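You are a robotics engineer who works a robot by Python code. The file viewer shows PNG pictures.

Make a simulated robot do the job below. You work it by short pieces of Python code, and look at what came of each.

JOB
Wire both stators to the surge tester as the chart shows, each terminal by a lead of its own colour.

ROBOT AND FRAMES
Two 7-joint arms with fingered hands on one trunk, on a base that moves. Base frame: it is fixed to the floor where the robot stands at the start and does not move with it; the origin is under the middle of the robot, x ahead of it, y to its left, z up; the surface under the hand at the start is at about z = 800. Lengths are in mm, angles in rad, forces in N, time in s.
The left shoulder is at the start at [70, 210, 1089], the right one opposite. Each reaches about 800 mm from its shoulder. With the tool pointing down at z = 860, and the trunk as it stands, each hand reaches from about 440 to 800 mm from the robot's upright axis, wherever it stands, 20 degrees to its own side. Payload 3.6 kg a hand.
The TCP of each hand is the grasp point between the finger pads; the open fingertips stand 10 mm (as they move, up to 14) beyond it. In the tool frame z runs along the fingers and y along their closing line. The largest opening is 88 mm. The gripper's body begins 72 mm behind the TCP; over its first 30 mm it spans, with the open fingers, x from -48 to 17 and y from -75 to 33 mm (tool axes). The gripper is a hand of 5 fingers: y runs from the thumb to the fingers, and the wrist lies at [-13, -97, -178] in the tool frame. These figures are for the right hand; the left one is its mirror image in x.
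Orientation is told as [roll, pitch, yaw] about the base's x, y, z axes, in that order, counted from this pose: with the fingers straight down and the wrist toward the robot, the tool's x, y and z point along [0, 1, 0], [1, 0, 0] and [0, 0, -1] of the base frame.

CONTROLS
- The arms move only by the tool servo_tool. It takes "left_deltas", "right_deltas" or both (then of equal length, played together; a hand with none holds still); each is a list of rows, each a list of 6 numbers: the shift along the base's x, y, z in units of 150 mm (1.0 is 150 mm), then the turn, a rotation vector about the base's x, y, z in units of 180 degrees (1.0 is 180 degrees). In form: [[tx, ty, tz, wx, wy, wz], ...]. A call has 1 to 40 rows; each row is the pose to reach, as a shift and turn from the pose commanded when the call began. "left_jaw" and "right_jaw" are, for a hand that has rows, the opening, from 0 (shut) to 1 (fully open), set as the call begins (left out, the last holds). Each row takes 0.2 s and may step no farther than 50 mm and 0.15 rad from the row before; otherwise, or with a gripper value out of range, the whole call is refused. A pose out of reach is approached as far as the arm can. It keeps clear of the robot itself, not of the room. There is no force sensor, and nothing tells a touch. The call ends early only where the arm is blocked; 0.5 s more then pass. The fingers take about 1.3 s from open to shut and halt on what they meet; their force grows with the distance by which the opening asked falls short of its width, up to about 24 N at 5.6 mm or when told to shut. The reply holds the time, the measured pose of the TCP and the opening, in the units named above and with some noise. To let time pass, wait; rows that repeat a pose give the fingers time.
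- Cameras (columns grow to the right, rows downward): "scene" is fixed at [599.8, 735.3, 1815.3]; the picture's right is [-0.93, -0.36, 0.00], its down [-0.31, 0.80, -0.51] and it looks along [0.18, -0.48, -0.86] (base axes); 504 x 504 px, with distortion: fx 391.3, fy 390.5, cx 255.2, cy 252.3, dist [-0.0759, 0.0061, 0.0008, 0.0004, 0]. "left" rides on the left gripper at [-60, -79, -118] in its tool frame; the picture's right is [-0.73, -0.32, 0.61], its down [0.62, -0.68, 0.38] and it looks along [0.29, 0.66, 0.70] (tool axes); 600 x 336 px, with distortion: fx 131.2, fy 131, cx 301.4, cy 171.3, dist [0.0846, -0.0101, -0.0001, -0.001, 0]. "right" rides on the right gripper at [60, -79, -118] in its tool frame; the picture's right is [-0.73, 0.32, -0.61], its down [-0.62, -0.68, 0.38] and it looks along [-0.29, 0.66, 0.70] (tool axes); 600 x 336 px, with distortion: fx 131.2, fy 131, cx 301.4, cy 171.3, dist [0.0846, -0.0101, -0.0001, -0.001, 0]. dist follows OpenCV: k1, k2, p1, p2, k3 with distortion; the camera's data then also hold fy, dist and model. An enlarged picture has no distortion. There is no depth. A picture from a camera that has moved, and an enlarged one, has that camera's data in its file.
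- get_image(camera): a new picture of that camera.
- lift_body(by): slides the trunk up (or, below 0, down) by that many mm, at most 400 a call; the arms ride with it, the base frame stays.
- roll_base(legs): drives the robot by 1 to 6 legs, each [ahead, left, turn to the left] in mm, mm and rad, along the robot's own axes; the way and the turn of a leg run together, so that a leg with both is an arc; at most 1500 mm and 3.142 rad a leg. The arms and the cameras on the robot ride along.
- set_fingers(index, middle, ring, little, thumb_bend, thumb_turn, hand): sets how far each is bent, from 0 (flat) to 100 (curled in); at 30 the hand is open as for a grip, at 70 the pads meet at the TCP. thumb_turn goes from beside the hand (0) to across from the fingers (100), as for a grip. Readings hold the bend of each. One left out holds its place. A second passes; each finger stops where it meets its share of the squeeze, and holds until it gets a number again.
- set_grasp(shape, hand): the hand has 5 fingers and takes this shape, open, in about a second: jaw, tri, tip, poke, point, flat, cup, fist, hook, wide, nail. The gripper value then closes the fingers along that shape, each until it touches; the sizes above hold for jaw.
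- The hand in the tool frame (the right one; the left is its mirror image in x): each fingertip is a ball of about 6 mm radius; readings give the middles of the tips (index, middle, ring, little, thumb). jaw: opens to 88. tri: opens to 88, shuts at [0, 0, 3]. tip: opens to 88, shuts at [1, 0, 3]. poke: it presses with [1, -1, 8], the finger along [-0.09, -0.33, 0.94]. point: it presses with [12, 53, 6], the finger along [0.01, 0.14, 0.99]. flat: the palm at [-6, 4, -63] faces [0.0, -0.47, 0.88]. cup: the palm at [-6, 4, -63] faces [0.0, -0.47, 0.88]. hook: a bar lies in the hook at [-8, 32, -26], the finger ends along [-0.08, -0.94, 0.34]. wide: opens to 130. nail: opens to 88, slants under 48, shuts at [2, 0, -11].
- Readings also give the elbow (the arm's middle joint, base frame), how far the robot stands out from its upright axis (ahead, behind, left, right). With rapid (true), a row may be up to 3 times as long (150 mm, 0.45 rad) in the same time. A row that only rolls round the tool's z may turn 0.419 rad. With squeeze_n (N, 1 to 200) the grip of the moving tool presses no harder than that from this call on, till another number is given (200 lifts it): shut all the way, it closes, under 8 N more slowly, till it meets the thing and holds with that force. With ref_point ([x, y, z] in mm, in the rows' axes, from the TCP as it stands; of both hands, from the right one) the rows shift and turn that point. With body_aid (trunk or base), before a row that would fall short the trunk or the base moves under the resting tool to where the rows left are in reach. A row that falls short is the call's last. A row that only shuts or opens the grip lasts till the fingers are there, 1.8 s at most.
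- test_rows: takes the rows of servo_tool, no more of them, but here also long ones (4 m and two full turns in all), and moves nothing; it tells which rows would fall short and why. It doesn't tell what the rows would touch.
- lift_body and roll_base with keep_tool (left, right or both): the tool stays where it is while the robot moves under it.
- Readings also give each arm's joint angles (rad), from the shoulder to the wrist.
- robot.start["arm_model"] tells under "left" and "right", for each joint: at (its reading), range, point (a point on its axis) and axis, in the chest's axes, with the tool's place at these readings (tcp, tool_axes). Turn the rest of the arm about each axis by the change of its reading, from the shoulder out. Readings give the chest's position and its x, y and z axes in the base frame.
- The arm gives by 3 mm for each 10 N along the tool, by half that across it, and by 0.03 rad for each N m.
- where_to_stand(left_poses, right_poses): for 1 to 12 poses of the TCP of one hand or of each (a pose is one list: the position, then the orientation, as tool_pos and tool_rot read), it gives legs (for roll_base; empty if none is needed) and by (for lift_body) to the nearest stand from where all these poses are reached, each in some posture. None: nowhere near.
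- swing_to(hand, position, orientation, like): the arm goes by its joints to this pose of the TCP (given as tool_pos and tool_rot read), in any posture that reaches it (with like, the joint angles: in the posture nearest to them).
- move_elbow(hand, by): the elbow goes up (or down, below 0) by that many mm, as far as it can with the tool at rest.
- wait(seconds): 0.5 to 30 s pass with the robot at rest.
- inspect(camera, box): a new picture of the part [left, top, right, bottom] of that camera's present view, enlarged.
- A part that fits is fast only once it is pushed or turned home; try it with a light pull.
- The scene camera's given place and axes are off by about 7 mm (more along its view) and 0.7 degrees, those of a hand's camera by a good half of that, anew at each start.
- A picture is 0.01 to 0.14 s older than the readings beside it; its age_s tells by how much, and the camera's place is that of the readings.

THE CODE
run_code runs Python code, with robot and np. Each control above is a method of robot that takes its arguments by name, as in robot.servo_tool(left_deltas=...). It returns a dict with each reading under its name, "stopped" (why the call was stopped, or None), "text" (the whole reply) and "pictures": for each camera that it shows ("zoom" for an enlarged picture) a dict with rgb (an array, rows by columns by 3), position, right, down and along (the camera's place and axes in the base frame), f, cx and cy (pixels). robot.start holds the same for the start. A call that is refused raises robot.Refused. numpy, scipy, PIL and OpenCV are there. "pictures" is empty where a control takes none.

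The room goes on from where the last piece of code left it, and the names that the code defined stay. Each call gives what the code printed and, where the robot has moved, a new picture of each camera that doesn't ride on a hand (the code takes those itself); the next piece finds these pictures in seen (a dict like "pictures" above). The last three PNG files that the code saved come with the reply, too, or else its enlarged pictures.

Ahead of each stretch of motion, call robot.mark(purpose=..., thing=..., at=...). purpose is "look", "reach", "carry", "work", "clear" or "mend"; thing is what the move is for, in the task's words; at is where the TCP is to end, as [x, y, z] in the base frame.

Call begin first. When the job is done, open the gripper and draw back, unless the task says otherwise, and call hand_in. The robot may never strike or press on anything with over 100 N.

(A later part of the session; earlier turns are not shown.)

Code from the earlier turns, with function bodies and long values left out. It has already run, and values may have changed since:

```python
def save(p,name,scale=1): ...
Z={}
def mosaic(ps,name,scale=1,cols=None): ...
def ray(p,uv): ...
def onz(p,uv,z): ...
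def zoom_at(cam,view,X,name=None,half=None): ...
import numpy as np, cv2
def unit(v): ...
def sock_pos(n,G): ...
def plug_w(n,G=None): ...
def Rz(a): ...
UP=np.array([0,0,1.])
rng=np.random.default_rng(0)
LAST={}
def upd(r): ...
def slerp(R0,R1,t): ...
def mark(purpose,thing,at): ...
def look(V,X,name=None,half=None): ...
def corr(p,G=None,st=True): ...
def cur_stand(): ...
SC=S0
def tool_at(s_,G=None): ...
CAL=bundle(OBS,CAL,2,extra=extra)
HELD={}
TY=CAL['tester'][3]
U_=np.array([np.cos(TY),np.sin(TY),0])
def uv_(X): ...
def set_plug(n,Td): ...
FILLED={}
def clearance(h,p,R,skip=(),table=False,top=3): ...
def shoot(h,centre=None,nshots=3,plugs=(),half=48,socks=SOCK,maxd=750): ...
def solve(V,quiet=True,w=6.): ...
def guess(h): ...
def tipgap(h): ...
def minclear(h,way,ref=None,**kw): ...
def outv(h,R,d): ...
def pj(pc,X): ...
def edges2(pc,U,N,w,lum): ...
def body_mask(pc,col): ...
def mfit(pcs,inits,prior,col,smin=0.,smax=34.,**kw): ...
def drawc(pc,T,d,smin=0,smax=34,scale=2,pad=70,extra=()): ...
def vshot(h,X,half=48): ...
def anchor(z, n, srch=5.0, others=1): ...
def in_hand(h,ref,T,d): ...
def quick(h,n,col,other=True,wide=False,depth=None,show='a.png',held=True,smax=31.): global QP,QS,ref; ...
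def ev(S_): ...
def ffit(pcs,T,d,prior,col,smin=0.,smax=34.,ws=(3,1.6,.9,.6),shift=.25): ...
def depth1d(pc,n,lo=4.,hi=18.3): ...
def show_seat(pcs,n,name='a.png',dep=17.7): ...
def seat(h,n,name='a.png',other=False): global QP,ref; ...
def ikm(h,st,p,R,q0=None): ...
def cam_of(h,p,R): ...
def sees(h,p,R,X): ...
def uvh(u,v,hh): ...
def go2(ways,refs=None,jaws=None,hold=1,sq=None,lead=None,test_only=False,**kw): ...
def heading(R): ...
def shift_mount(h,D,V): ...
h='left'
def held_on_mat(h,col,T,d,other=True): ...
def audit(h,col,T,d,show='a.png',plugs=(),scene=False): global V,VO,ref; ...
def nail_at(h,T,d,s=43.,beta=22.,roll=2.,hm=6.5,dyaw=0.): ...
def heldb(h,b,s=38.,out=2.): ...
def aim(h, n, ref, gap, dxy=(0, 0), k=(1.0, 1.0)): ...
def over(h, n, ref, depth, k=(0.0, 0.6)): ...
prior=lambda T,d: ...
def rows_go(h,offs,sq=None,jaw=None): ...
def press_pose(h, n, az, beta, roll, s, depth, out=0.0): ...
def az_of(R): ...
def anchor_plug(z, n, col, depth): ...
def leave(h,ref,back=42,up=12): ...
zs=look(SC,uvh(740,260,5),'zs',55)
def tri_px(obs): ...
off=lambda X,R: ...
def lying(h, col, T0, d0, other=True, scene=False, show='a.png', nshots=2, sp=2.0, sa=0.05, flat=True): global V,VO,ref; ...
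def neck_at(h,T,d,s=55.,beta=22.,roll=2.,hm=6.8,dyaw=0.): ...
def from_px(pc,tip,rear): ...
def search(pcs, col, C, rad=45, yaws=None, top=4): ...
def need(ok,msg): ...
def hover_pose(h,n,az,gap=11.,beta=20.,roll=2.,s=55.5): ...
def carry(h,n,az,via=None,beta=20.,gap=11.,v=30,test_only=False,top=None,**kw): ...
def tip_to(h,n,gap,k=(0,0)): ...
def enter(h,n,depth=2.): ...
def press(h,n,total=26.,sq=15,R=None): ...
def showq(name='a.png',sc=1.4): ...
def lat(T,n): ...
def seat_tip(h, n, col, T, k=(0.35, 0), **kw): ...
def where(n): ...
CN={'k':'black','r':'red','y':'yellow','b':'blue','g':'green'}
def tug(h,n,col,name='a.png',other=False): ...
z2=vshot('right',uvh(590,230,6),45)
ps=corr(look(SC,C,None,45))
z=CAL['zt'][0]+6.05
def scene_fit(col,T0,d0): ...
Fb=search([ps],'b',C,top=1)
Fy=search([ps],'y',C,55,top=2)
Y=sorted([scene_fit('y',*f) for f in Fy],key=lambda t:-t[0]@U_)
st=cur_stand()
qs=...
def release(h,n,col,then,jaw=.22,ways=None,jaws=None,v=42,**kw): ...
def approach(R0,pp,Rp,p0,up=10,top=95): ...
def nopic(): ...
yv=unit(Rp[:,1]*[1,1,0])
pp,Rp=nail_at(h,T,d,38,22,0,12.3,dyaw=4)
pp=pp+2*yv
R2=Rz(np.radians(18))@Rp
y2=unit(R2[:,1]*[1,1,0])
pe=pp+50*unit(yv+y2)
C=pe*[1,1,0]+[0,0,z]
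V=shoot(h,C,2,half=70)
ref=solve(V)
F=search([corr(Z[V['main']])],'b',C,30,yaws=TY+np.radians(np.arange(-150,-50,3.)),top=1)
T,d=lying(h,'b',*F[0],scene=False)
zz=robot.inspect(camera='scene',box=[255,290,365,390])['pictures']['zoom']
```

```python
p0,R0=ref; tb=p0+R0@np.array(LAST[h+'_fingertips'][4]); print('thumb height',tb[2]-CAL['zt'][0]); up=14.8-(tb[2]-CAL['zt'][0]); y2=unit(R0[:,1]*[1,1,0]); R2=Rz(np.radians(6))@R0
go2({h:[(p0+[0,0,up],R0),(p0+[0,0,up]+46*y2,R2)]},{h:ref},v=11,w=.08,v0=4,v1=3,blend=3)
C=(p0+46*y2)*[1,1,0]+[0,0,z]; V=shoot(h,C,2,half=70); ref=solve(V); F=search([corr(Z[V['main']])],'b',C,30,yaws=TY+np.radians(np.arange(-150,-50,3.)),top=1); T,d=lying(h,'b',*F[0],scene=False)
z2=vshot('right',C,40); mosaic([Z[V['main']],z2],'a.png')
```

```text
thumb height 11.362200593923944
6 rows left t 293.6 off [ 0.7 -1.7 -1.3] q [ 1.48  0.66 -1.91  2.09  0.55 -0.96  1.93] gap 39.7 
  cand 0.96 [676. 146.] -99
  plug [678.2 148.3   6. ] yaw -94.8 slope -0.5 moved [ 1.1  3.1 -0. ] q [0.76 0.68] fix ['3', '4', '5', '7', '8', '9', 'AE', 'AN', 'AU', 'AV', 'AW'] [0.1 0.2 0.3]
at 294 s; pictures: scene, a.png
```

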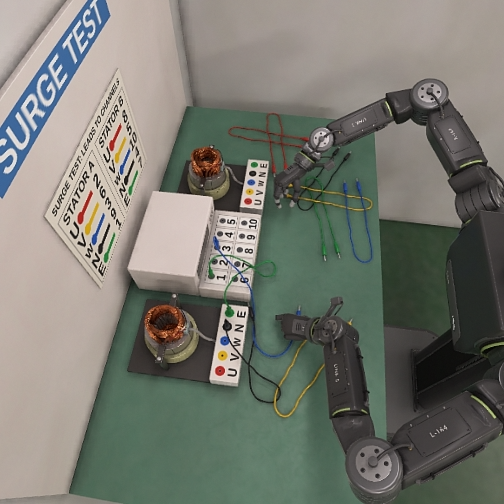

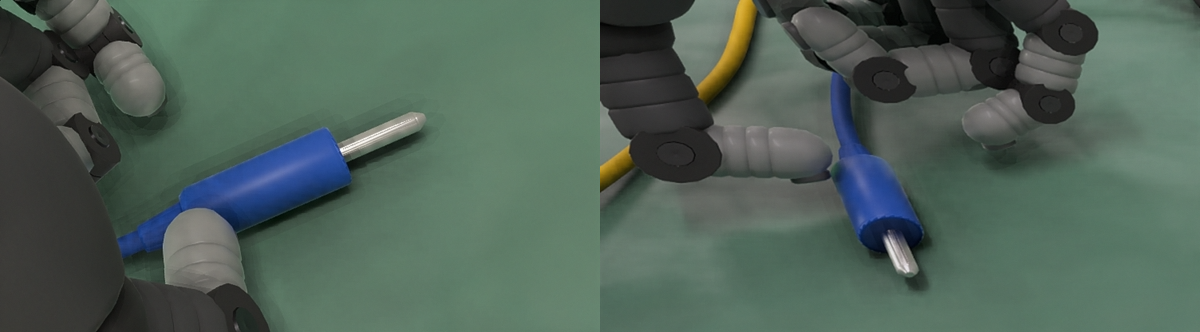

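```python
open('lib19.py','a').write('''
def grab(h,col,T,d,what,n,dyaw=0.,fit=True,beta=22.,**kw):
    global ref
    if fit: T,d=lying(h,col,T,d,**kw); need(CM['q'][0]>.42,'plug fit')
    pp,Rp=neck_at(h,T,d,s=54,dyaw=dyaw,beta=beta); e=pp-ref[0]; need(np.linalg.norm(e[:2])<14 and -e[2]<25,'too far to go %s'%e.round(1))
    w=([(pp+[0,0,min(5,-e[2])],Rp)] if np.linalg.norm(e[:2])>3 else [])+[(pp,Rp)]
    go2({h:w},{h:ref},v=5.5,w=.08,v0=4,v1=2,blend=3); rows_go(h,[[0,0,0.]],sq=6,jaw=0)
    mark('carry','%s, to %s'%(what,where(n)),sock_pos(n,CAL)+[0,0,38]); e=rows_go(h,[[0,0,7],[0,0,15],[0,0,23]],sq=11); need(tipgap(h)>9.8,'empty')
    HELD[h]=heldb(h,beta-2,55.5,1.); z=vshot(h,T-32*d+e,52); pc=corr(z); ref=tool_at(z['station']); p,R=ref; Tt,dt=HELD[h]; T0,d0=p+R@Tt,R@dt; P0=T0-55.5*d0; yv=R[:,1]; o0=np.cross(yv,d0); tp=LAST[h+'_fingertips']; C=p+R@(pcen(h)+[0,(tp[0][1]+tp[4][1])/2,0])
    def prior(T,d): e=np.cross(C-T,d); return np.r_[(T-T0)/15,(d-d0)@o0/.15,(d-d0)@yv/.1,(e@np.cross(yv,d))/.5,(e@yv)/1.5]
    T,d,q,sd=mfit([pc],[(P0+(55.5+ds)*dd,dd) for db in(0,.1,-.1,.25) for sk in(0,.1,-.1) for ds in(0,4) for dd in[unit(d0+db*o0+sk*yv)]],prior,col,0,46); Tt,dt,info=in_hand(h,ref,T,d); HELD[h]=(Tt,dt)
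    print('  lifted',info,np.round(q,2)); mosaic([drawc(pc,T,d,0,46,scale=1,pad=90)],'a.png'); need(q[0]>.42 and 51<info['s']<59.5,'hold')
def plug_in(h,n,col,az,other=True,**kw):
    need(carry(h,n,az,**kw) is not None,'reach'); T,d,q=quick(h,n,col,wide=2,smax=44,other=other); showq(); need(q[0]>.4 and (not other or q[1]>.15),'fit'); return finish(h,n,col,T,other)
def finish(h,n,col,T,other=True,k=(.35,0)):
    T,d,q=seat_tip(h,n,col,T,k,other=other); S=sock_pos(n,CAL); need(q[0]>.4 and lat(T,n)<1.1 and T[2]-S[2]<-1.,'tip not in')
    press(h,n,26,sq=13); D=seat(h,n,other=other); show_seat(QP,n,None); mosaic(show_seat(QP,n,None),'a.png',.7); return D
''');exec(open('lib19.py').read())
pp,Rp=neck_at(h,T,d,s=54); mark('reach','blue lead, second plug',pp)
go2({h:[(pp+[0,0,8],Rp)]},{h:ref},jaws={h:.22},v=8,w=.08,v0=5,v1=3)
grab(h,'b',T,d,'blue lead, second plug','AW',other=False)
for az in(-10,0): a=hover_pose(h,'AW',az,-18); print(az,np.round(ikm(h,cur_stand(),*a)[1:],2),clearance(h,*a,top=2))
plug_in(h,'AW','b',-4)
```

```text
3 rows left t 295.0 off [-0.7 -0.  -0.6] q [ 1.47  0.7  -1.92  2.14  0.48 -0.94  1.92] gap 29.6 
  plug [676.3 148.4   5.8] yaw -91.8 slope -0.5 moved [-1.9 -0.4 -0.2] q [0.85] fix ['10', '3', '4', '5', '7', '8', '9', 'AE', 'AN', 'AU', 'AV', 'AW'] [0.1 0.2 0.3]
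4 rows left t 295.9 off [-0.3  0.2  0.1] q [ 1.43  0.7  -1.91  2.15  0.44 -1.    1.97] gap 32.3 
  t 297.5 asked [0. 0. 0.] moved [-0.6 -1.3 -1.4] thumb [-1.8, -9.6, -11.8] gap 15.2 
  t 298.6 asked [ 0  0 23] moved [ 1.6  0.6 23.5] thumb [-1.8, -9.6, -11.8] gap 13.9 
  lifted {'beta': 18.1, 'skew': -2.1, 's': 54.7, 'out': -0.6, 'y': -2.6, 'gap': 13.9} [0.8]
-10 [0.   0.96] [(2.0, 'idip', 'AN'), (2.5, 'idip', 'AN')]
0 [0.   0.67] [(1.9, 'idip', 'AN'), (2.4, 'idip', 'AN')]
22 rows left t 303.3 off [-0.4 -0.4 -1.7] q [ 1.53  0.82 -1.88  1.67 -0.7  -0.14  0.92] gap 12.1 
  t 303.3 beta 4.7 skew -7.0 s 55.3 out 3.6 y -1.7 gap 12.1 | tip-socket u,v,z [-9.68  8.98 12.41] top leans [14.4 -6.2] q [0.67 0.54] sd [0.24 0.12 0.09] [[('AW', 0.03)], [('AW', 0.02), ('AU', 0.1)]] 2.6+1.6s
4 rows left t 304.4 off [0.6 0.5 1.7] q [ 1.39  0.8  -1.75  1.65 -0.83 -0.19  0.88] gap 12.1 
  t 304.4 beta 4.8 skew -6.7 s 55.3 out 2.7 y -2.2 gap 12.1 | tip-socket u,v,z [0.54 0.62 3.36] top leans [ 9.3 -5.5] q [0.67 0.72] sd [0.24 0.11 0.12] [[('AW', 0.01)], [('AW', 0.02), ('AV', 0.06)]] 3.1+0.6s
4 rows left t 305.4 off [-0.8 -0.2 -1.8] q [ 1.36  0.8  -1.73  1.64 -0.85 -0.18  0.89] gap 12.1 
  t 305.4 beta 4.5 skew -6.1 s 54.0 out 3.4 y -1.9 gap 12.1 | tip-socket u,v,z [-0.14  0.24 -3.06] top leans [ 9.6 -4.9] q [0.7  0.73] sd [0.25 0.12 0.11] [[], [('AW', 0.03), ('AV', 0.1)]] 2.5+0.5s
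9 rows left t 307.2 off [ 0.4 -1.3  8.3] q [ 1.29  0.82 -1.69  1.65 -0.93 -0.19  0.92] gap 12.1 
  short 8.0 thumb [-1.3, -8.5, -10.9]
  depth [[(17.2, 3.5), (17.75, 2.79), (16.1, 0.82)], [(18.1, 0.63), (18.2, 0.62), (17.8, 0.6)]] [[], [('AW', 0.01)]] pinch-socket u,v,z [-2.2 -1.6 37.6] gap 12.1
at 307 s; pictures: scene, a.png
```

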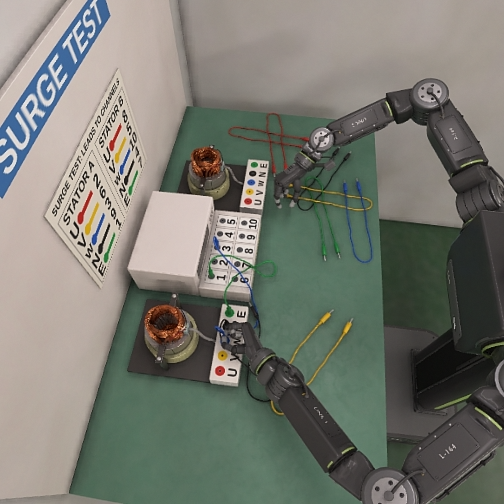

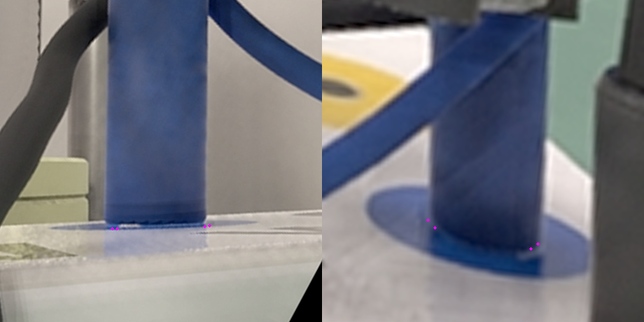

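```python
tug(h,'AW','b',name=None,other=True); ims=show_seat(QP,'AW',None)
C=uvh(585,200,6); ps=corr(look(SC,C,None,45)); Fy=search([ps],'y',C,65,top=2); Y=sorted([scene_fit('y',*f) for f in Fy],key=lambda t:-t[0]@U_); set_plug('y2a',Y[0]); set_plug('y2b',Y[1])
zz=robot.inspect(camera='scene',box=[200,235,365,425])['pictures']['zoom']; mosaic([cv2.resize(ims[0],(230,230)),zz['rgb']],'a.png',1.3)
st=cur_stand(); print([np.round(ikm(h,st,*neck_at(h,*plug_w(n)),qs)[1:],2).tolist() for n in('y2a','y2b')])
F0=dict(FILLED); FILLED['6']='y'
for az in(-10,0,10,20): print(az,clearance('right',*press_pose('right','2',az,18,2,55,17.7,2),top=3))
FILLED.clear(); FILLED.update(F0)
```

```text
t 308.5 asked [ 0.  0. 11.] moved [-0.  -1.2  6.6] thumb [-3.4, -10.1, -11.7] gap 14.6 
  depth [[(17.3, 0.82), (16.2, 0.55), (17.9, 0.16)], [(17.75, 0.67), (18.25, 0.52), (16.95, 0.45)]] [[], [('AW', 0.01)]] pinch-socket u,v,z [-2.6 -2.8 42. ] gap 14.6
  cand 1.00 [531. 169.] -116
  cand 1.00 [584. 148.] -128
   y [530.6 168.6] -116.6 [0.79]
   y [585.2 150.4] -128.1 [0.82]
[[0.0, 0.38], [0.0, 0.08]]
-10 [(0.8, 'imcp', '6'), (6.8, 'imcp', '6'), (9.9, 'idip', '1')]
0 [(8.1, 'imcp', '6'), (11.5, 'tip_', '3'), (11.8, 'tip_', '3')]
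10 [(0.2, 'cam', 'panel'), (6.5, 'tip_', '3'), (6.6, 'tip_', '3')]
20 [(-7.5, 'cam', 'panel'), (2.4, 'tip_', '3'), (3.0, 'tip_', '3')]
at 309 s; pictures: scene, a.png
```

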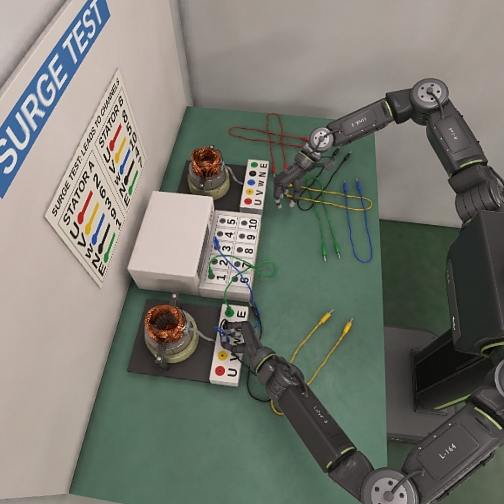

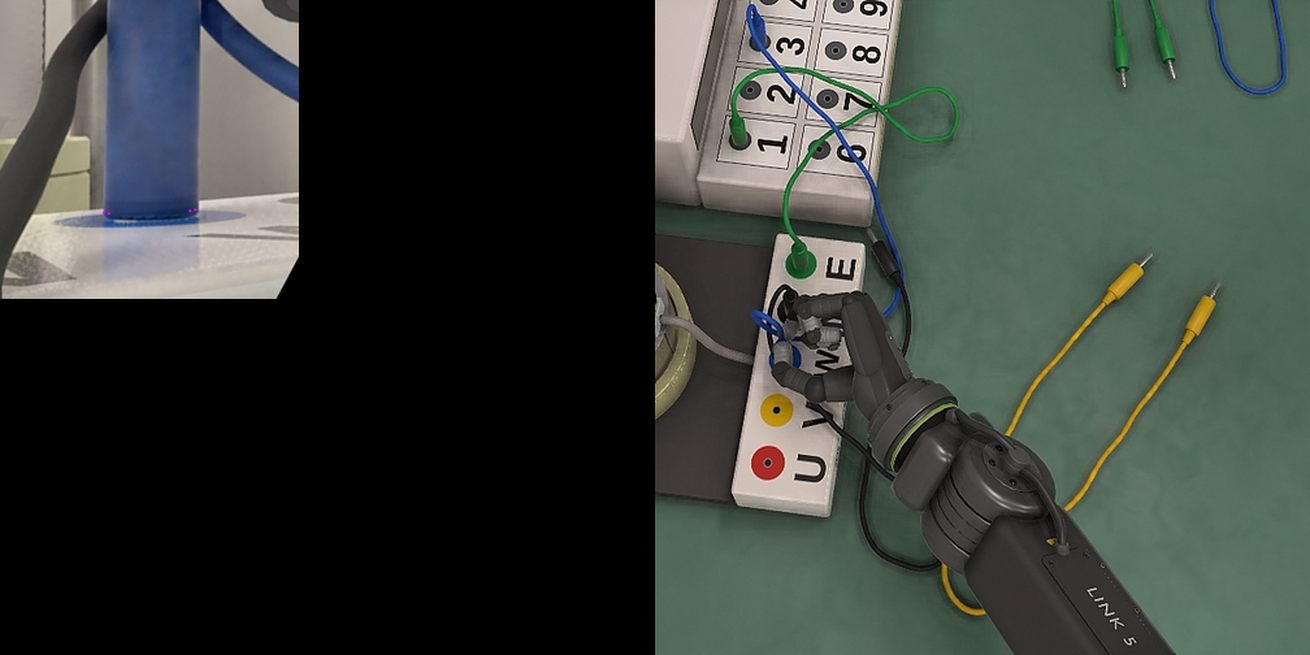

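```python
T,d=plug_w('y2a'); pp,Rp=neck_at(h,T,d,s=54)
release(h,'AW','b',approach(ref[1],pp,Rp,ref[0],up=10))
mark('reach','yellow lead, first plug',pp)
grab(h,'y',T,d,'yellow lead, first plug','AV',other=False)
plug_in(h,'AV','y',-4)
```

```text
t 309.3 asked [ 0.   0.  -1.5] moved [-0.5  0.4 -2.5] thumb [-2.0, -17.1, -10.0] gap 32.7 
20 rows left t 313.7 off [-0.7  1.  -1.6] q [ 1.62  0.75 -2.12  2.18  0.68 -0.48  1.4 ] gap 33.0 
  plug [586.2 149.9   5.9] yaw -128.1 slope -0.2 moved [ 1.  -0.3 -0.2] q [0.82] fix ['10', '3', '4', '7', '8', '9', 'BV', 'BW'] [0.9 0.4 0.6]
4 rows left t 314.6 off [ 1.1 -2.   0.1] q [ 1.6   0.74 -2.11  2.15  0.67 -0.47  1.4 ] gap 32.9 
  t 316.2 asked [0. 0. 0.] moved [-0.9  0.9  0. ] thumb [-2.4, -10.6, -11.7] gap 17.1 
  t 317.3 asked [ 0  0 23] moved [ 1.8  1.  20.1] thumb [-2.2, -10.8, -12.1] gap 16.2 
  lifted {'beta': 21.8, 'skew': -2.0, 's': 53.9, 'out': -0.6, 'y': -2.5, 'gap': 16.2} [0.86]
20 rows left t 322.5 off [ 1.7 -2.   0.3] q [ 1.46  0.92 -1.76  1.67 -0.36 -0.04  0.52] gap 13.0 
  t 322.5 beta -0.3 skew -2.2 s 55.4 out 2.5 y -1.7 gap 13.0 | tip-socket u,v,z [-15.6    2.87  17.08] top leans [20.2 -1.9] q [0.75 0.86] sd [0.21 0.11 0.08] [[('AV', 0.03)], [('AU', 0.06)]] 3.3+1.2s
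4 rows left t 323.7 off [-0.4 -0.3 -0.7] q [ 1.13  0.88 -1.4   1.62 -0.51 -0.    0.39] gap 13.0 
  t 323.7 beta -3.8 skew -4.4 s 55.8 out 2.5 y -1.6 gap 13.0 | tip-socket u,v,z [-2.07  2.97  3.96] top leans [16.3 -3.8] q [0.72 0.6 ] sd [0.24 0.13 0.09] [[], []] 3.0+0.8s
2 rows left t 324.3 off [-0.3 -1.7 -1.5] q [ 1.12  0.87 -1.39  1.61 -0.51 -0.    0.38] gap 13.0 
  t 324.3 beta -4.4 skew -5.1 s 55.0 out 2.6 y -1.5 gap 13.0 | tip-socket u,v,z [-1.58  0.43  1.4 ] top leans [16.7 -4.6] q [0.75 0.64] sd [0.25 0.13 0.09] [[('AV', 0.01)], [('AU', 0.01)]] 3.2+0.6s
3 rows left t 325.1 off [-0.6 -1.7 -1.1] q [ 1.11  0.86 -1.38  1.6  -0.52  0.    0.38] gap 13.0 
  t 325.1 beta -4.8 skew -5.5 s 53.2 out 2.1 y -1.8 gap 13.0 | tip-socket u,v,z [-0.43 -0.38 -1.62] top leans [17.1 -5. ] q [0.75 0.48] sd [0.28 0.15 0.13] [[], []] 3.9+0.5s
11 rows left t 327.9 off [ 0.9 -1.  10.9] q [ 1.    0.88 -1.29  1.62 -0.55  0.01  0.34] gap 12.3 
  short 10.3 thumb [-0.8, -8.4, -12.8]
  depth [[(15.85, 3.32), (17.9, 1.37), (14.75, 0.66)], [(16.6, 0.84), (16.75, 0.77), (16.4, 0.75)]] [[], []] pinch-socket u,v,z [-1.5 -2.1 38.8] gap 12.3
at 328 s; pictures: scene, a.png
```

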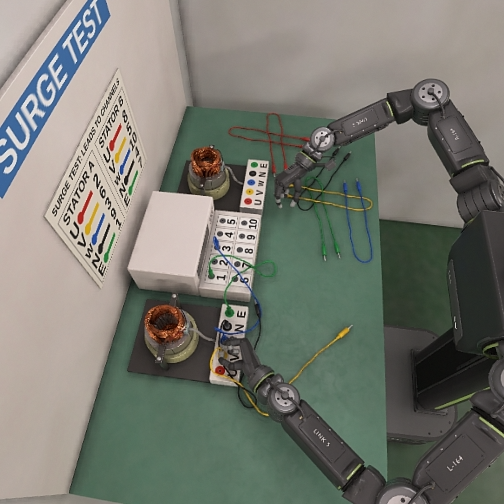

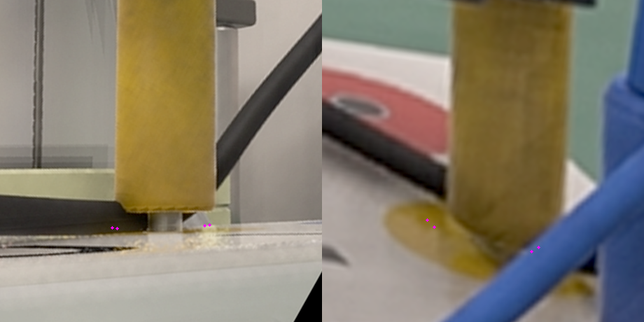

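```python
mark('mend','yellow plug in stator A terminal V, black cable under it',ref[0]+[0,0,2])
rows_go(h,[[0,0,5],[0,0,10]])
S=sock_pos('AV',CAL); z1=vshot(h,S+[0,0,10],62); z2=vshot('right',S+[0,0,20],36); z3=look(SC,S+[0,0,20],None,30); z3b=cv2.resize(z3['rgb'],(600,600),interpolation=cv2.INTER_CUBIC)
save({'rgb':np.concatenate([np.concatenate([cv2.resize(z1['rgb'],(600,330)),cv2.resize(z2['rgb'],(600,330))],0),cv2.resize(z3b,(660,660))],1)},'a.png')
```

```text
t 328.8 asked [ 0  0 10] moved [-1.4  0.4  0.5] thumb [-0.8, -8.4, -12.8] gap 12.3
at 329 s; pictures: scene, a.png
```

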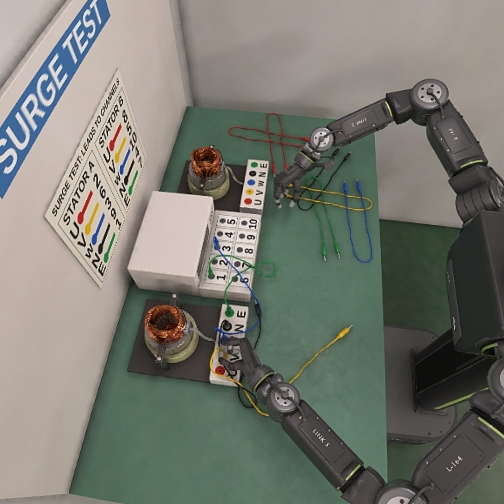

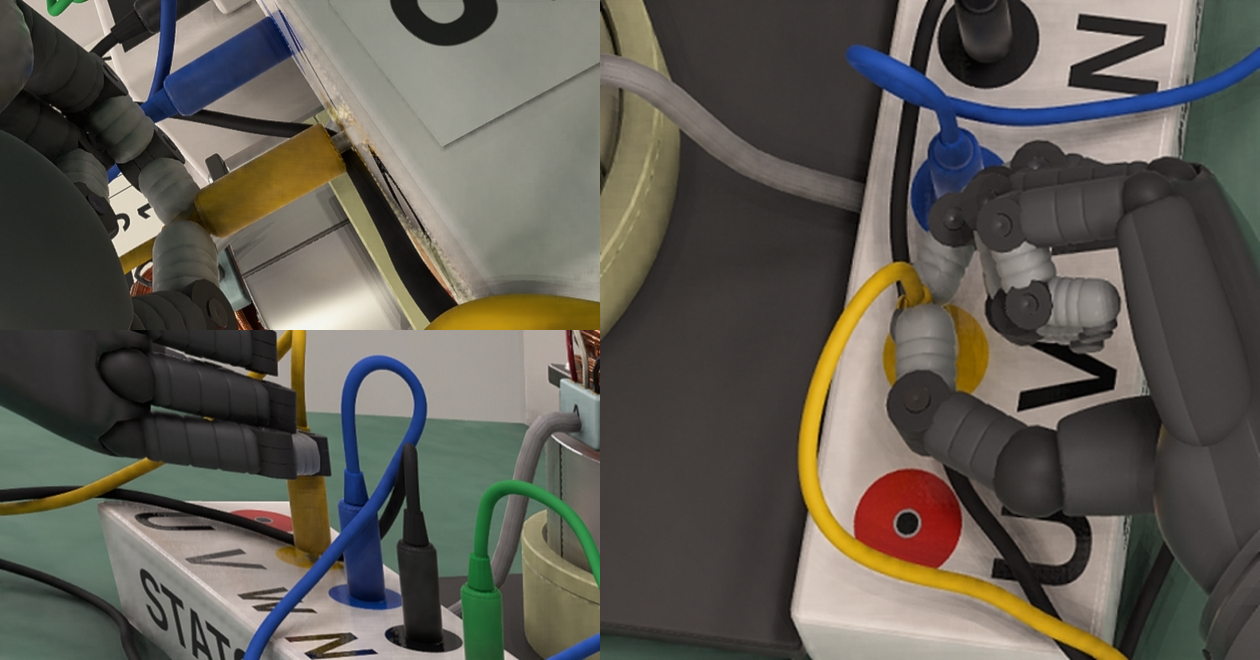

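```python
import inspect as _i
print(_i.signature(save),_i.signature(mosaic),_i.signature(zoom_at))
S=sock_pos('AV',CAL)
r=robot.get_image(camera='scene'); upd(r)
print(h, LAST['left_shape'],LAST['right_shape'], tipgap('left'), uv_(guess('left')[0]), uv_(guess('right')[0]))
a=look(SC,S+[0,0,10],None,30); 
zl=vshot('left',S+[0,0,10],60)
b=look(SC,uvh(760,250,20),None,80)
mosaic([a['rgb'],zl['rgb'],b['rgb']],'a.png')
print(a['rgb'].shape,zl['rgb'].shape)
```

```text
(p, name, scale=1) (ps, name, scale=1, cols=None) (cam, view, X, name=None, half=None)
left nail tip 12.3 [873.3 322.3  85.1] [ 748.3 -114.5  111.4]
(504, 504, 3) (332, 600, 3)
at 329 s; pictures: a.png
```

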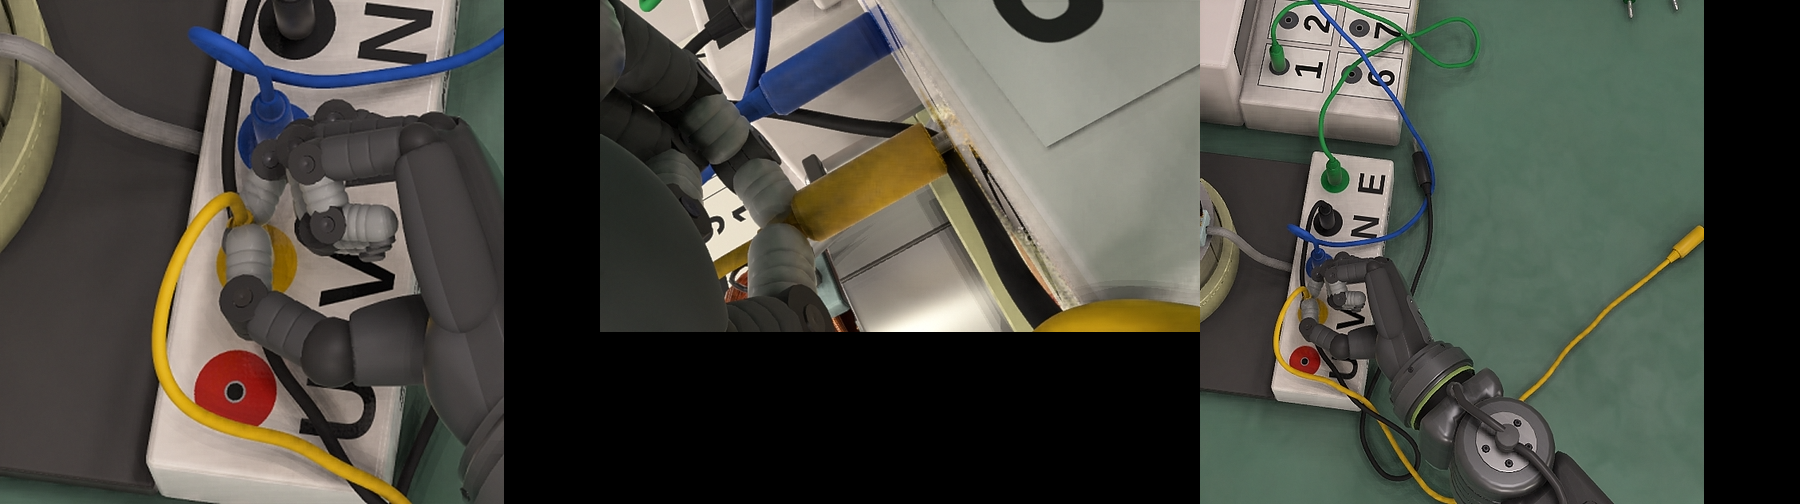

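```python
a=look(SC,uvh(795,200,10),None,32); 
b=look(SC,uvh(780,380,10),None,50)
zr=vshot('right',uvh(800,210,20),40)
c=look(SC,uvh(680,200,0),None,130)
mosaic([a['rgb'],b['rgb'],c['rgb'],zr['rgb']],'a.png',1,2)
```

```text
at 329 s; pictures: a.png
```

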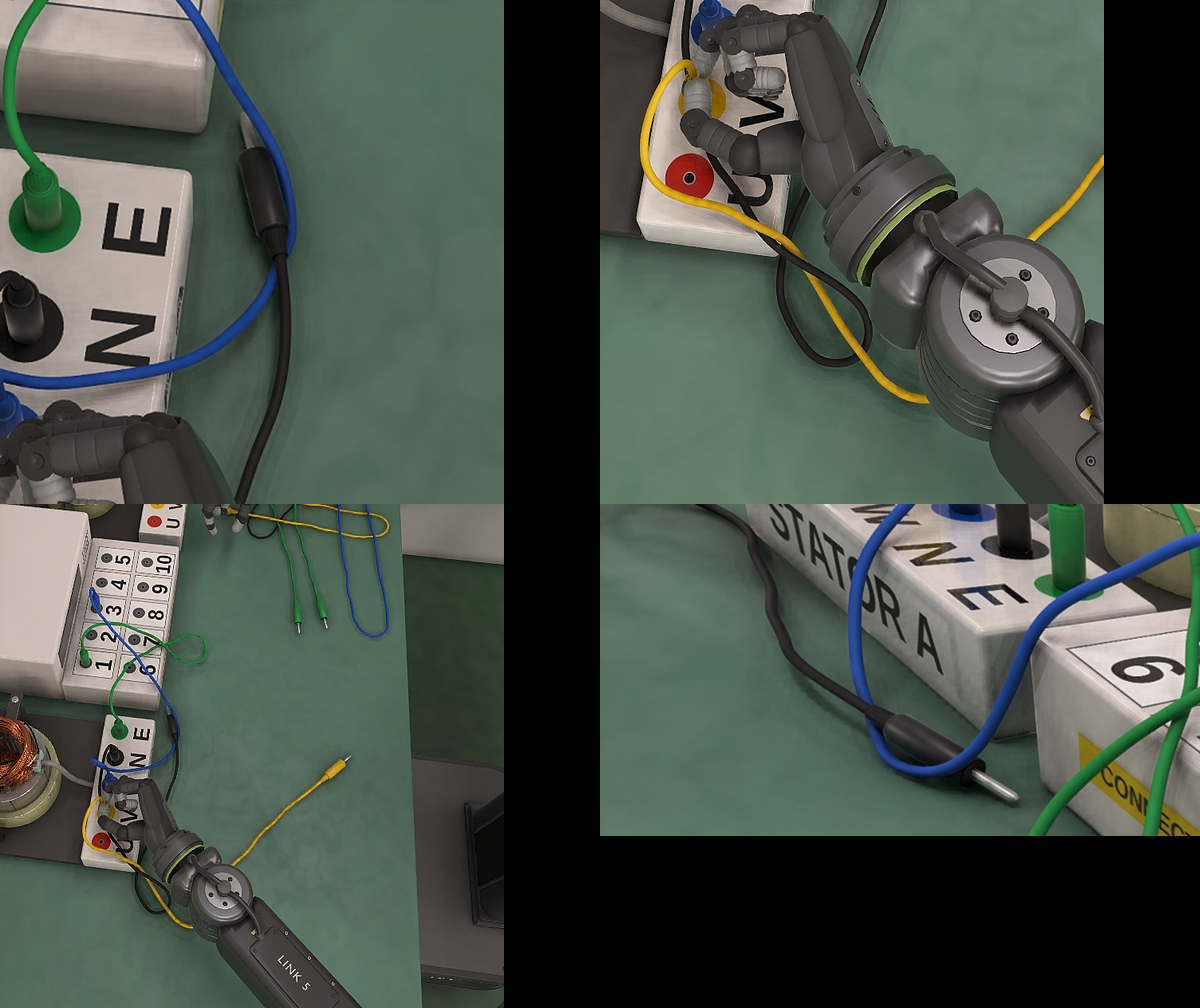

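```python
h='left'; n='AV'
D=seat(h,n,'a.png',other=False)
print(LAST['left_fingertips'], az_of(ref[1]), in_hand(h,ref,sock_pos(n,CAL)-[0,0,15.2],-UP)[2], HELD.get(h))
print(sees('right',*guess('right'),sock_pos('AV',CAL)))
zr=vshot('right',sock_pos('AV',CAL)+[0,0,20],25)
mosaic([zr['rgb']],'a.png')
```

```text
depth [[(15.45, 2.96), (18.25, 1.27), (14.4, 0.6)]] [[]] pinch-socket u,v,z [-2.  -0.9 39.4] gap 12.3
[[-2.9, 3.9, -10.3], [7.4, -2.1, -48.8], [20.5, -3.0, -54.2], [30.4, -3.8, -58.6], [-0.8, -8.4, -12.8]] -4.66579537231413 {'beta': 12.9, 'skew': -1.8, 's': 54.7, 'out': 1.9, 'y': -1.5, 'gap': 12.3} (array([-55.60013214,  -6.93988783, -13.63443264]), array([-0.99190942, -0.09618344, -0.08285198]))
d555 hd66 el19
at 329 s; pictures: a.png
```

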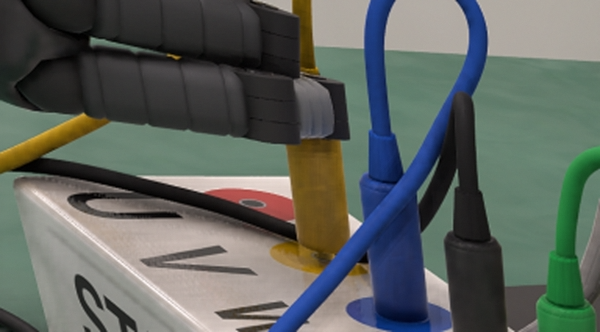

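```python
HELD[h]=in_hand(h,ref,sock_pos(n,CAL)-[0,0,15.2],-UP)[:2]
mark('mend','yellow plug, out of stator A terminal V to free the black cable',ref[0]+[0,0,19])
e=rows_go(h,[[0,0,2],[0,0,5],[0,0,9],[0,0,13],[0,0,17],[0,0,19]],sq=18)
S=sock_pos('AV',CAL)
zl=vshot('left',S+[0,0,18],60); zr=vshot('right',S+[0,0,20],25); a=look(SC,S+[0,0,10],None,30)
mosaic([zl['rgb'],zr['rgb'],a['rgb']],'a.png',.8)
```

```text
t 330.4 asked [ 0  0 19] moved [ 0.2 -0.  17.4] thumb [-1.7, -8.2, -11.6] gap 11.0
at 330 s; pictures: scene, a.png
```

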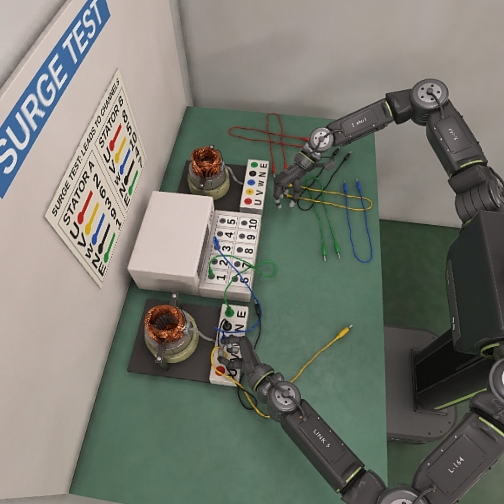

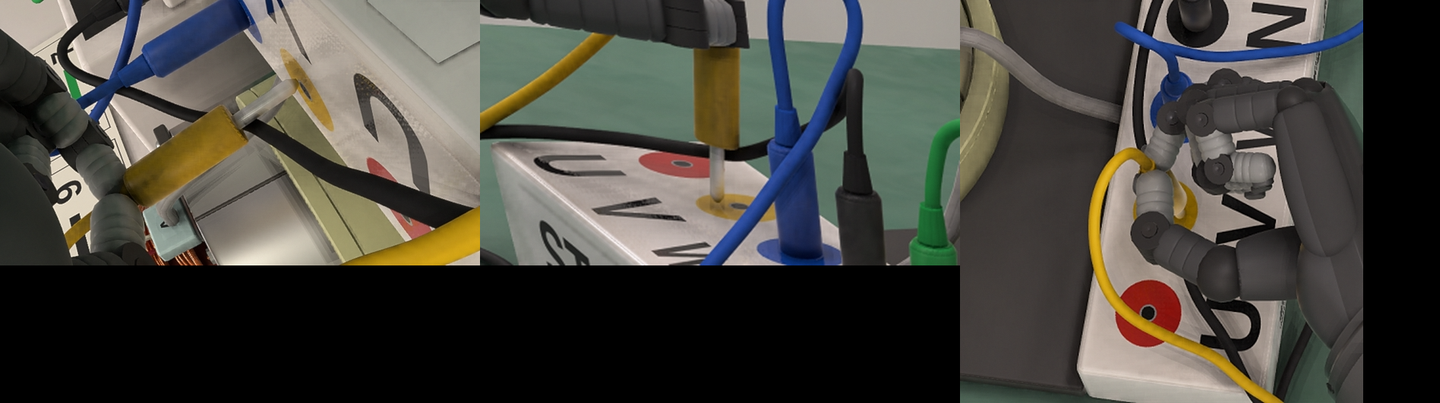

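```python
ref=guess(h)
mark('mend','yellow plug, off the black cable',ref[0]-12*U_+[0,0,6])
e=rows_go(h,[-3*U_+[0,0,3],-8*U_+[0,0,5],-12*U_+[0,0,6]],sq=12)
T,d,q=quick(h,n,'y',other=True,wide=2,smax=44)
zl=vshot('left',S+[0,0,18],60); zr=vshot('right',S+[0,0,20],25); a=look(SC,S+[0,0,10],None,30)
mosaic([zl['rgb'],zr['rgb'],a['rgb']],'a.png',.8)
```

```text
t 331.5 asked [-11.7  -2.9   6. ] moved [-11.1  -2.2   5.7] thumb [-1.1, -8.7, -11.9] gap 11.5 
  t 331.5 beta 7.1 skew -1.3 s 53.9 out 3.5 y -1.9 gap 11.5 | tip-socket u,v,z [-15.26   2.04   7.64] top leans [5.8 0.2] q [0.59 0.85] sd [0.24 0.12 0.17] [[], [('AU', 0.11)]] 2.6+1.7s
at 332 s; pictures: scene, a.png
```

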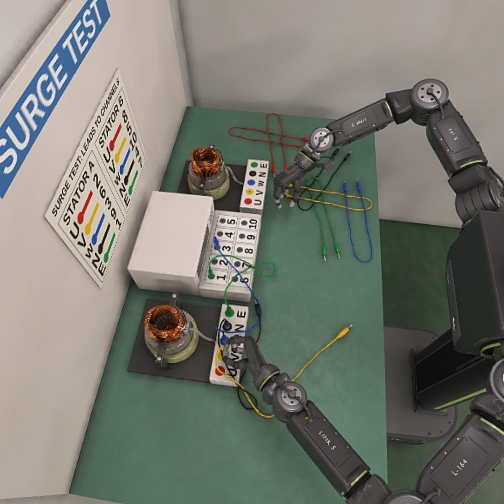

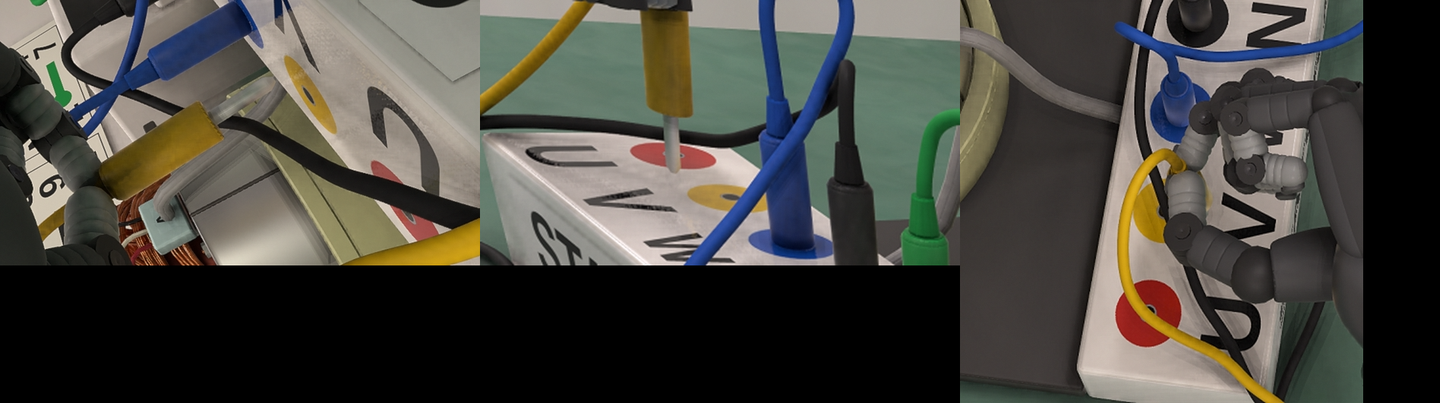

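```python
pl,pr_,ps=corr(zl),corr(zr),corr(a)
def pts_on(pc,px): return np.array(px,float)/.8
# hand-picked centre lines (mosaic px / .8)
Ls=np.array([[70,70],[130,95],[185,116],[245,127],[290,153],[335,178],[400,192],[465,218]])/.8
Ss=(np.array([[1152,5],[1145,60],[1143,115],[1150,160],[1162,200],[1190,270],[1207,305],[1232,345],[1252,385]])-[960,0])/.8
Rs=(np.array([[485,122],[560,122],[630,128],[690,138],[725,142],[765,130],[815,103]])-[480,0])/.8
def dpoly(P,u):
    A,B=P[:-1],P[1:]; t=np.clip(((u-A)*(B-A)).sum(1)/((B-A)**2).sum(1),0,1); return np.linalg.norm(A+t[:,None]*(B-A)-u,axis=1).min()
for u in Ss:
    hs=np.arange(40,120,.5); X=[onz(ps,u,CAL['zt'][0]+z) for z in hs]
    eL=[dpoly(Ls,pj(pl,x)) for x in X]; eR=[dpoly(Rs,pj(pr_,x)) for x in X]
    i,j=np.argmin(eL),np.argmin(eR); print(uv_(X[i]),round(eL[i],1),'|',uv_(X[j]),round(eR[j],1))
print(uv_(S),uv_(sock_pos('AW',CAL)),uv_(sock_pos('AU',CAL)))
nopic()
```

```text
[876.  264.   99.5] 0.1 | [876.2 263.5  98. ] 51.1
[876.5 281.8  88.5] 0.1 | [876.3 282.1  89.5] 11.3
[875.  299.4  78. ] 0.3 | [874.9 299.7  79. ] 0.6
[870.6 313.4  69. ] 0.4 | [870.5 313.5  69.5] 1.0
[864.4 326.   62.5] 0.9 | [864.4 326.   62.5] 0.9
[850.4 349.   57.5] 1.1 | [850.3 349.3  58.5] 0.2
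[842.3 360.5  56. ] 1.2 | [842.3 360.5  56. ] 0.1
[831.3 372.6  51.5] 0.3 | [831.2 372.9  53. ] 0.9
[822.1 385.2  48.5] 5.0 | [822.1 385.2  48.5] 0.6
[864.5 325.3  45.8] [864.6 286.8  45.8] [864.5 363.7  45.8]
at 332 s; pictures: a.png
```

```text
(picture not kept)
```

```python
p,R=ref; Tt,dt=HELD[h]
def tipat(X,R): return (np.array(X)-R@Tt,R)
print(uv_(p+R@Tt))
w=[tipat(uvh(847,335,68),R),tipat(uvh(846,372,68),R),tipat(uvh(845,377,49),R)]
w2=[tipat(uvh(838,335,48.5),R),tipat(uvh(828,295,48.5),R),tipat(uvh(812,280,48),R)]
print(minclear(h,w+w2,ref), clearance(h,*w2[-1]), clearance(h,*w2[1]))
go2({h:w+w2},{h:ref},v=14,v0=6,v1=4,blend=10,test_only=True)
nopic()
```

```text
[849.3 327.3  53.4]
((12.9, 'itip', 'AW', 8), 13) [(27.2, 'ttip', 'AW'), (30.3, 'ttip', 'AW'), (30.6, 'itip', 'AN')] [(17.4, 'itip', 'AW'), (22.0, 'ttip', 'AW'), (22.6, 'itip', 'AW')]
14 rows every row is in reach {'left': {'err': 0.0, 'margin': 0.65, 'end': 0.65, 'elbow_min': 1000, 'q': [1.16, 0.92, -1.52, 1.87, -0.43, -0.24, 0.32]}}
at 332 s; pictures: scene, a.png
```

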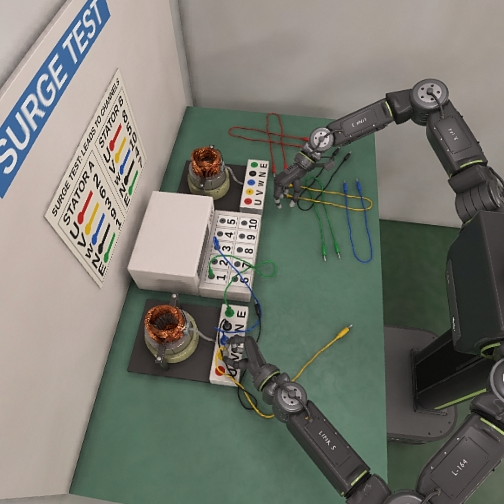

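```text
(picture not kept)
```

```python
mark('mend','black cable, swept off stator A terminal V',w2[-1][0])
go2({h:w+w2},{h:ref},v=13,v0=6,v1=4,blend=8)
def three(X,hl=60,hr=25,hs=30,sc=.8):
    global zl,zr,zs
    zl=vshot('left',X,hl); zr=vshot('right',X,hr); zs=look(SC,X,None,hs); mosaic([zl['rgb'],zr['rgb'],zs['rgb']],'a.png',sc)
three(uvh(835,320,60),60,30,45)
```

```text
15 rows left t 334.8 off [ 0.1 -1.5 -0.3] q [ 1.22  0.93 -1.59  1.9  -0.48 -0.28  0.39] gap 11.4
at 335 s; pictures: scene, a.png
```

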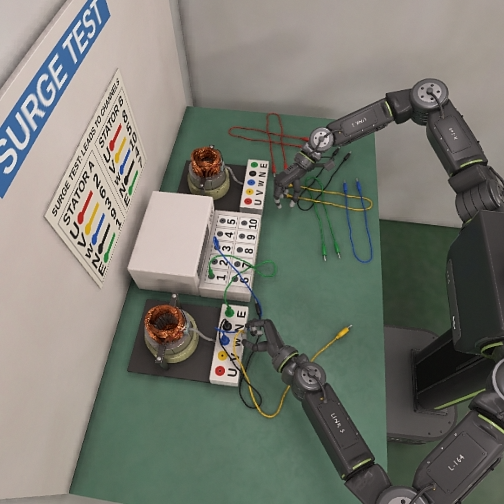

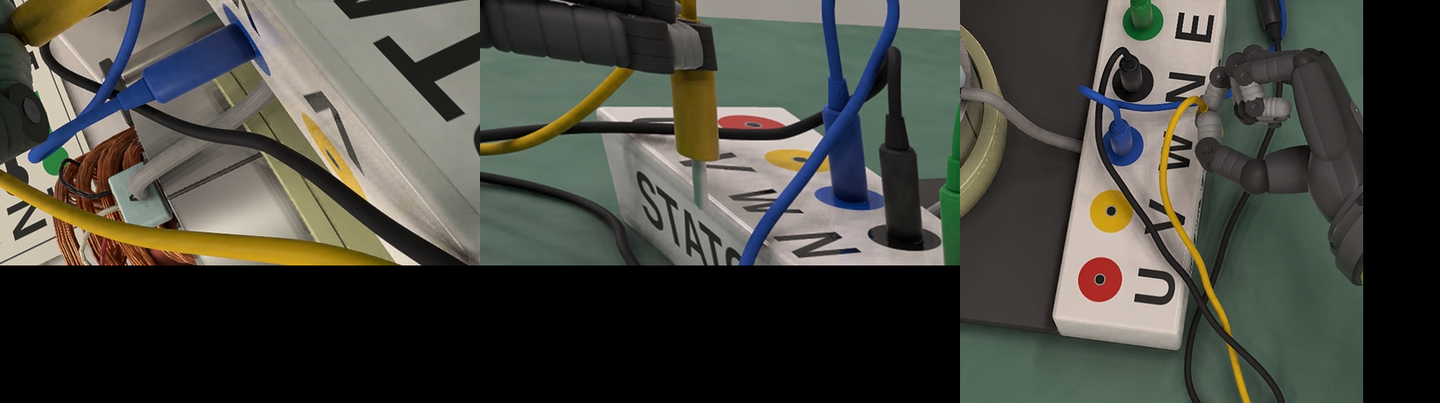

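```python
pl,pr_,ps=corr(zl),corr(zr),corr(zs)
Ls=np.array([[55,65],[130,106],[175,128],[225,137],[270,150],[330,185],[385,222],[450,262]])/.8
Ss=(np.array([[1100,115],[1105,150],[1122,182],[1140,212],[1160,243],[1185,280],[1215,322]])-[960,0])/.8
Rs=(np.array([[485,135],[560,130],[630,127],[700,130],[760,133],[795,128],[825,115]])-[480,0])/.8
for u in Ss:
    hs=np.arange(30,120,.5); X=[onz(ps,u,CAL['zt'][0]+z) for z in hs]
    eL=[dpoly(Ls,pj(pl,x)) for x in X]; eR=[dpoly(Rs,pj(pr_,x)) for x in X]
    i,j=np.argmin(eL),np.argmin(eR); print(uv_(X[i]),round(eL[i],1),'|',uv_(X[j]),round(eR[j],1),'dist',round(np.linalg.norm((X[i]-S)[:2]),1))
mosaic([look(SC,uvh(770,380,10),None,55)['rgb']],'a.png')
```

```text
[875.2 283.2  85.5] 0.1 | [875.5 282.4  83. ] 66.5 dist 43.4
[870.5 299.2  74. ] 0.2 | [870.5 299.1  73.5] 21.7 dist 26.7
[859.3 312.7  62. ] 0.6 | [859.3 312.8  62.5] 0.1 dist 13.7
[847.3 326.2  54.5] 1.2 | [847.2 326.6  56. ] 0.4 dist 17.3
[833.9 340.7  49.5] 0.1 | [833.7 341.3  52. ] 0.6 dist 34.3
[817.3 358.2  45.5] 37.7 | [817.2 358.5  47. ] 0.9 dist 57.6
[797.5 379.4  49.5] 402.2 | [797.9 377.4  39.5] 0.6 dist 86.2
at 335 s; pictures: a.png
```

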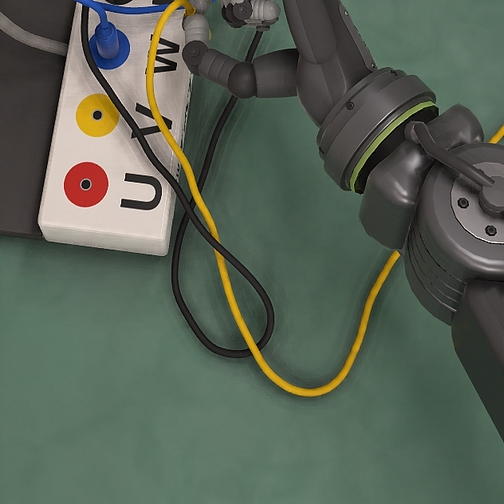

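```python
ref=guess(h); p,R=ref; Tt,dt=HELD[h]
ph,Rh=aim(h,n,ref,9.,k=(0,0))
w=[tipat(uvh(818,288,66),R),tipat(uvh(858,322,70),R),tipat(uvh(865,326,66),R),(ph,Rh)]
print(minclear(h,w,ref))
mark('carry','yellow plug, back to stator A terminal V',ph)
go2({h:w},{h:ref},v=16,v0=6,v1=3,blend=10)
T,d,q=quick(h,n,'y',other=True,wide=2,smax=44)
three(S+[0,0,15],55,22,30)
```

```text
((14.7, 'idip', 'AW', 7), 8)
8 rows left t 336.5 off [ 1.3 -0.4 -0.5] q [ 1.16  0.92 -1.43  1.66 -0.48 -0.02  0.38] gap 11.9 
  t 336.5 beta 5.5 skew 1.1 s 55.7 out 2.6 y -2.7 gap 11.9 | tip-socket u,v,z [-1.01 -0.99  9.1 ] top leans [7.7 2.4] q [0.71 0.74] sd [0.24 0.13 0.07] [[], []] 2.6+1.9s
at 337 s; pictures: scene, a.png
```

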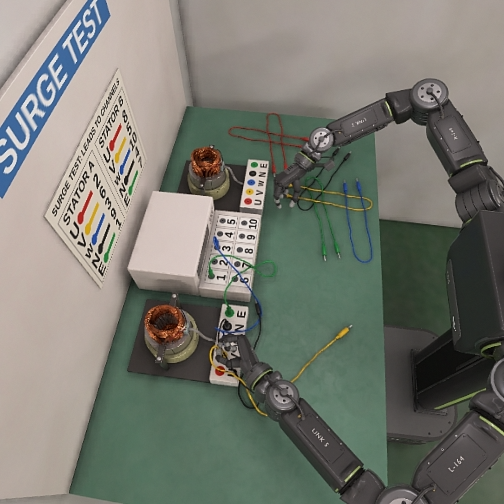

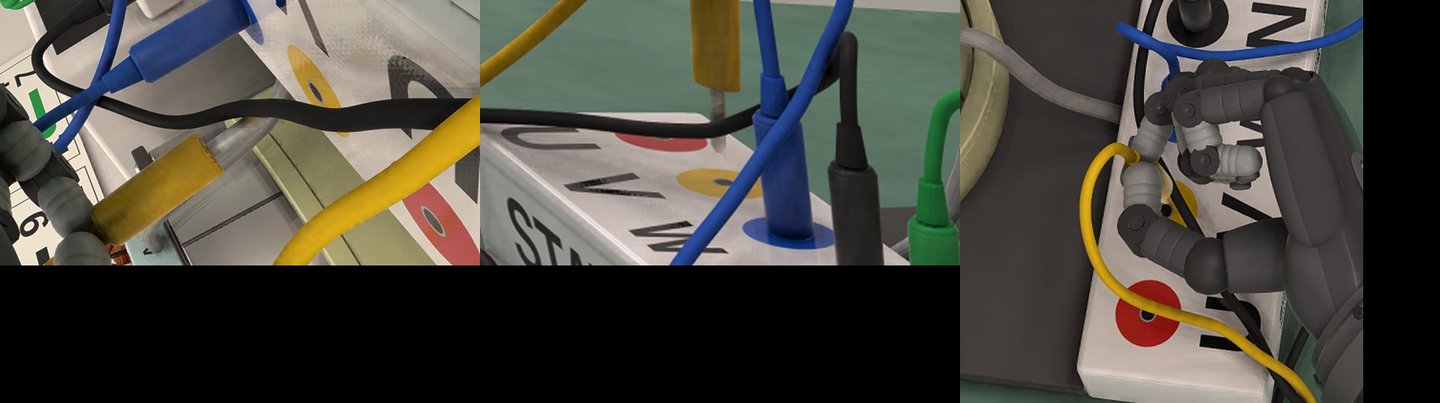

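```python
pl,pr_,ps=corr(zl),corr(zr),corr(zs)
Ls=np.array([[38,55],[60,90],[130,115],[180,121],[235,110],[290,110],[335,121],[400,115],[450,113]])/.8
Ss=(np.array([[1175,195],[1184,212],[1193,230],[1228,298],[1245,330],[1265,362]])-[960,0])/.8
Rs=(np.array([[485,117],[560,121],[630,127],[690,132],[720,128],[755,117],[805,92]])-[480,0])/.8
for u in Ss:
    hs=np.arange(30,120,.5); X=[onz(ps,u,CAL['zt'][0]+z) for z in hs]
    eL=[dpoly(Ls,pj(pl,x)) for x in X]; eR=[dpoly(Rs,pj(pr_,x)) for x in X]
    i,j=np.argmin(eL),np.argmin(eR); print(uv_(X[i]),round(eL[i],1),'|',uv_(X[j]),round(eR[j],1),'dist',round(np.linalg.norm((X[i]-S)[:2]),1))
for u in Ls[2:7]:
    o,dv=ray(pl,u); X=[o+t*dv for t in np.arange(60,220,.5)]; e=[dpoly(Rs,pj(pr_,x)) for x in X]; i=np.argmin(e); print('L',uv_(X[i]),round(e[i],1),'dist',round(np.linalg.norm((X[i]-S)[:2]),1))
mosaic([look(SC,S+[0,0,10],None,14)['rgb']],'a.png')
```

```text
[859.9 323.4  62. ] 0.1 | [860.  323.2  61.5] 0.8 dist 5.0
[855.7 328.8  60.5] 0.8 | [855.8 328.6  59.5] 0.4 dist 9.5
[851.6 334.4  58. ] 0.6 | [851.6 334.4  58. ] 0.8 dist 15.9
[835.2 356.5  53.5] 0.8 | [835.2 356.3  53. ] 0.0 dist 42.8
[827.6 366.   48.5] 0.3 | [827.4 366.5  50.5] 1.1 dist 55.0
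[818.5 376.7  49.5] 32.1 | [818.7 376.   46. ] 18.1 dist 69.0
L [876.  291.2  85.9] 15.0 dist 36.0
L [873.3 305.4  74.4] 0.7 dist 21.7
L [861.3 321.7  62.5] 0.3 dist 4.9
L [845.3 341.7  56.5] 0.1 dist 25.3
L [838.6 353.3  53.6] 0.0 dist 38.2
at 337 s; pictures: a.png
```

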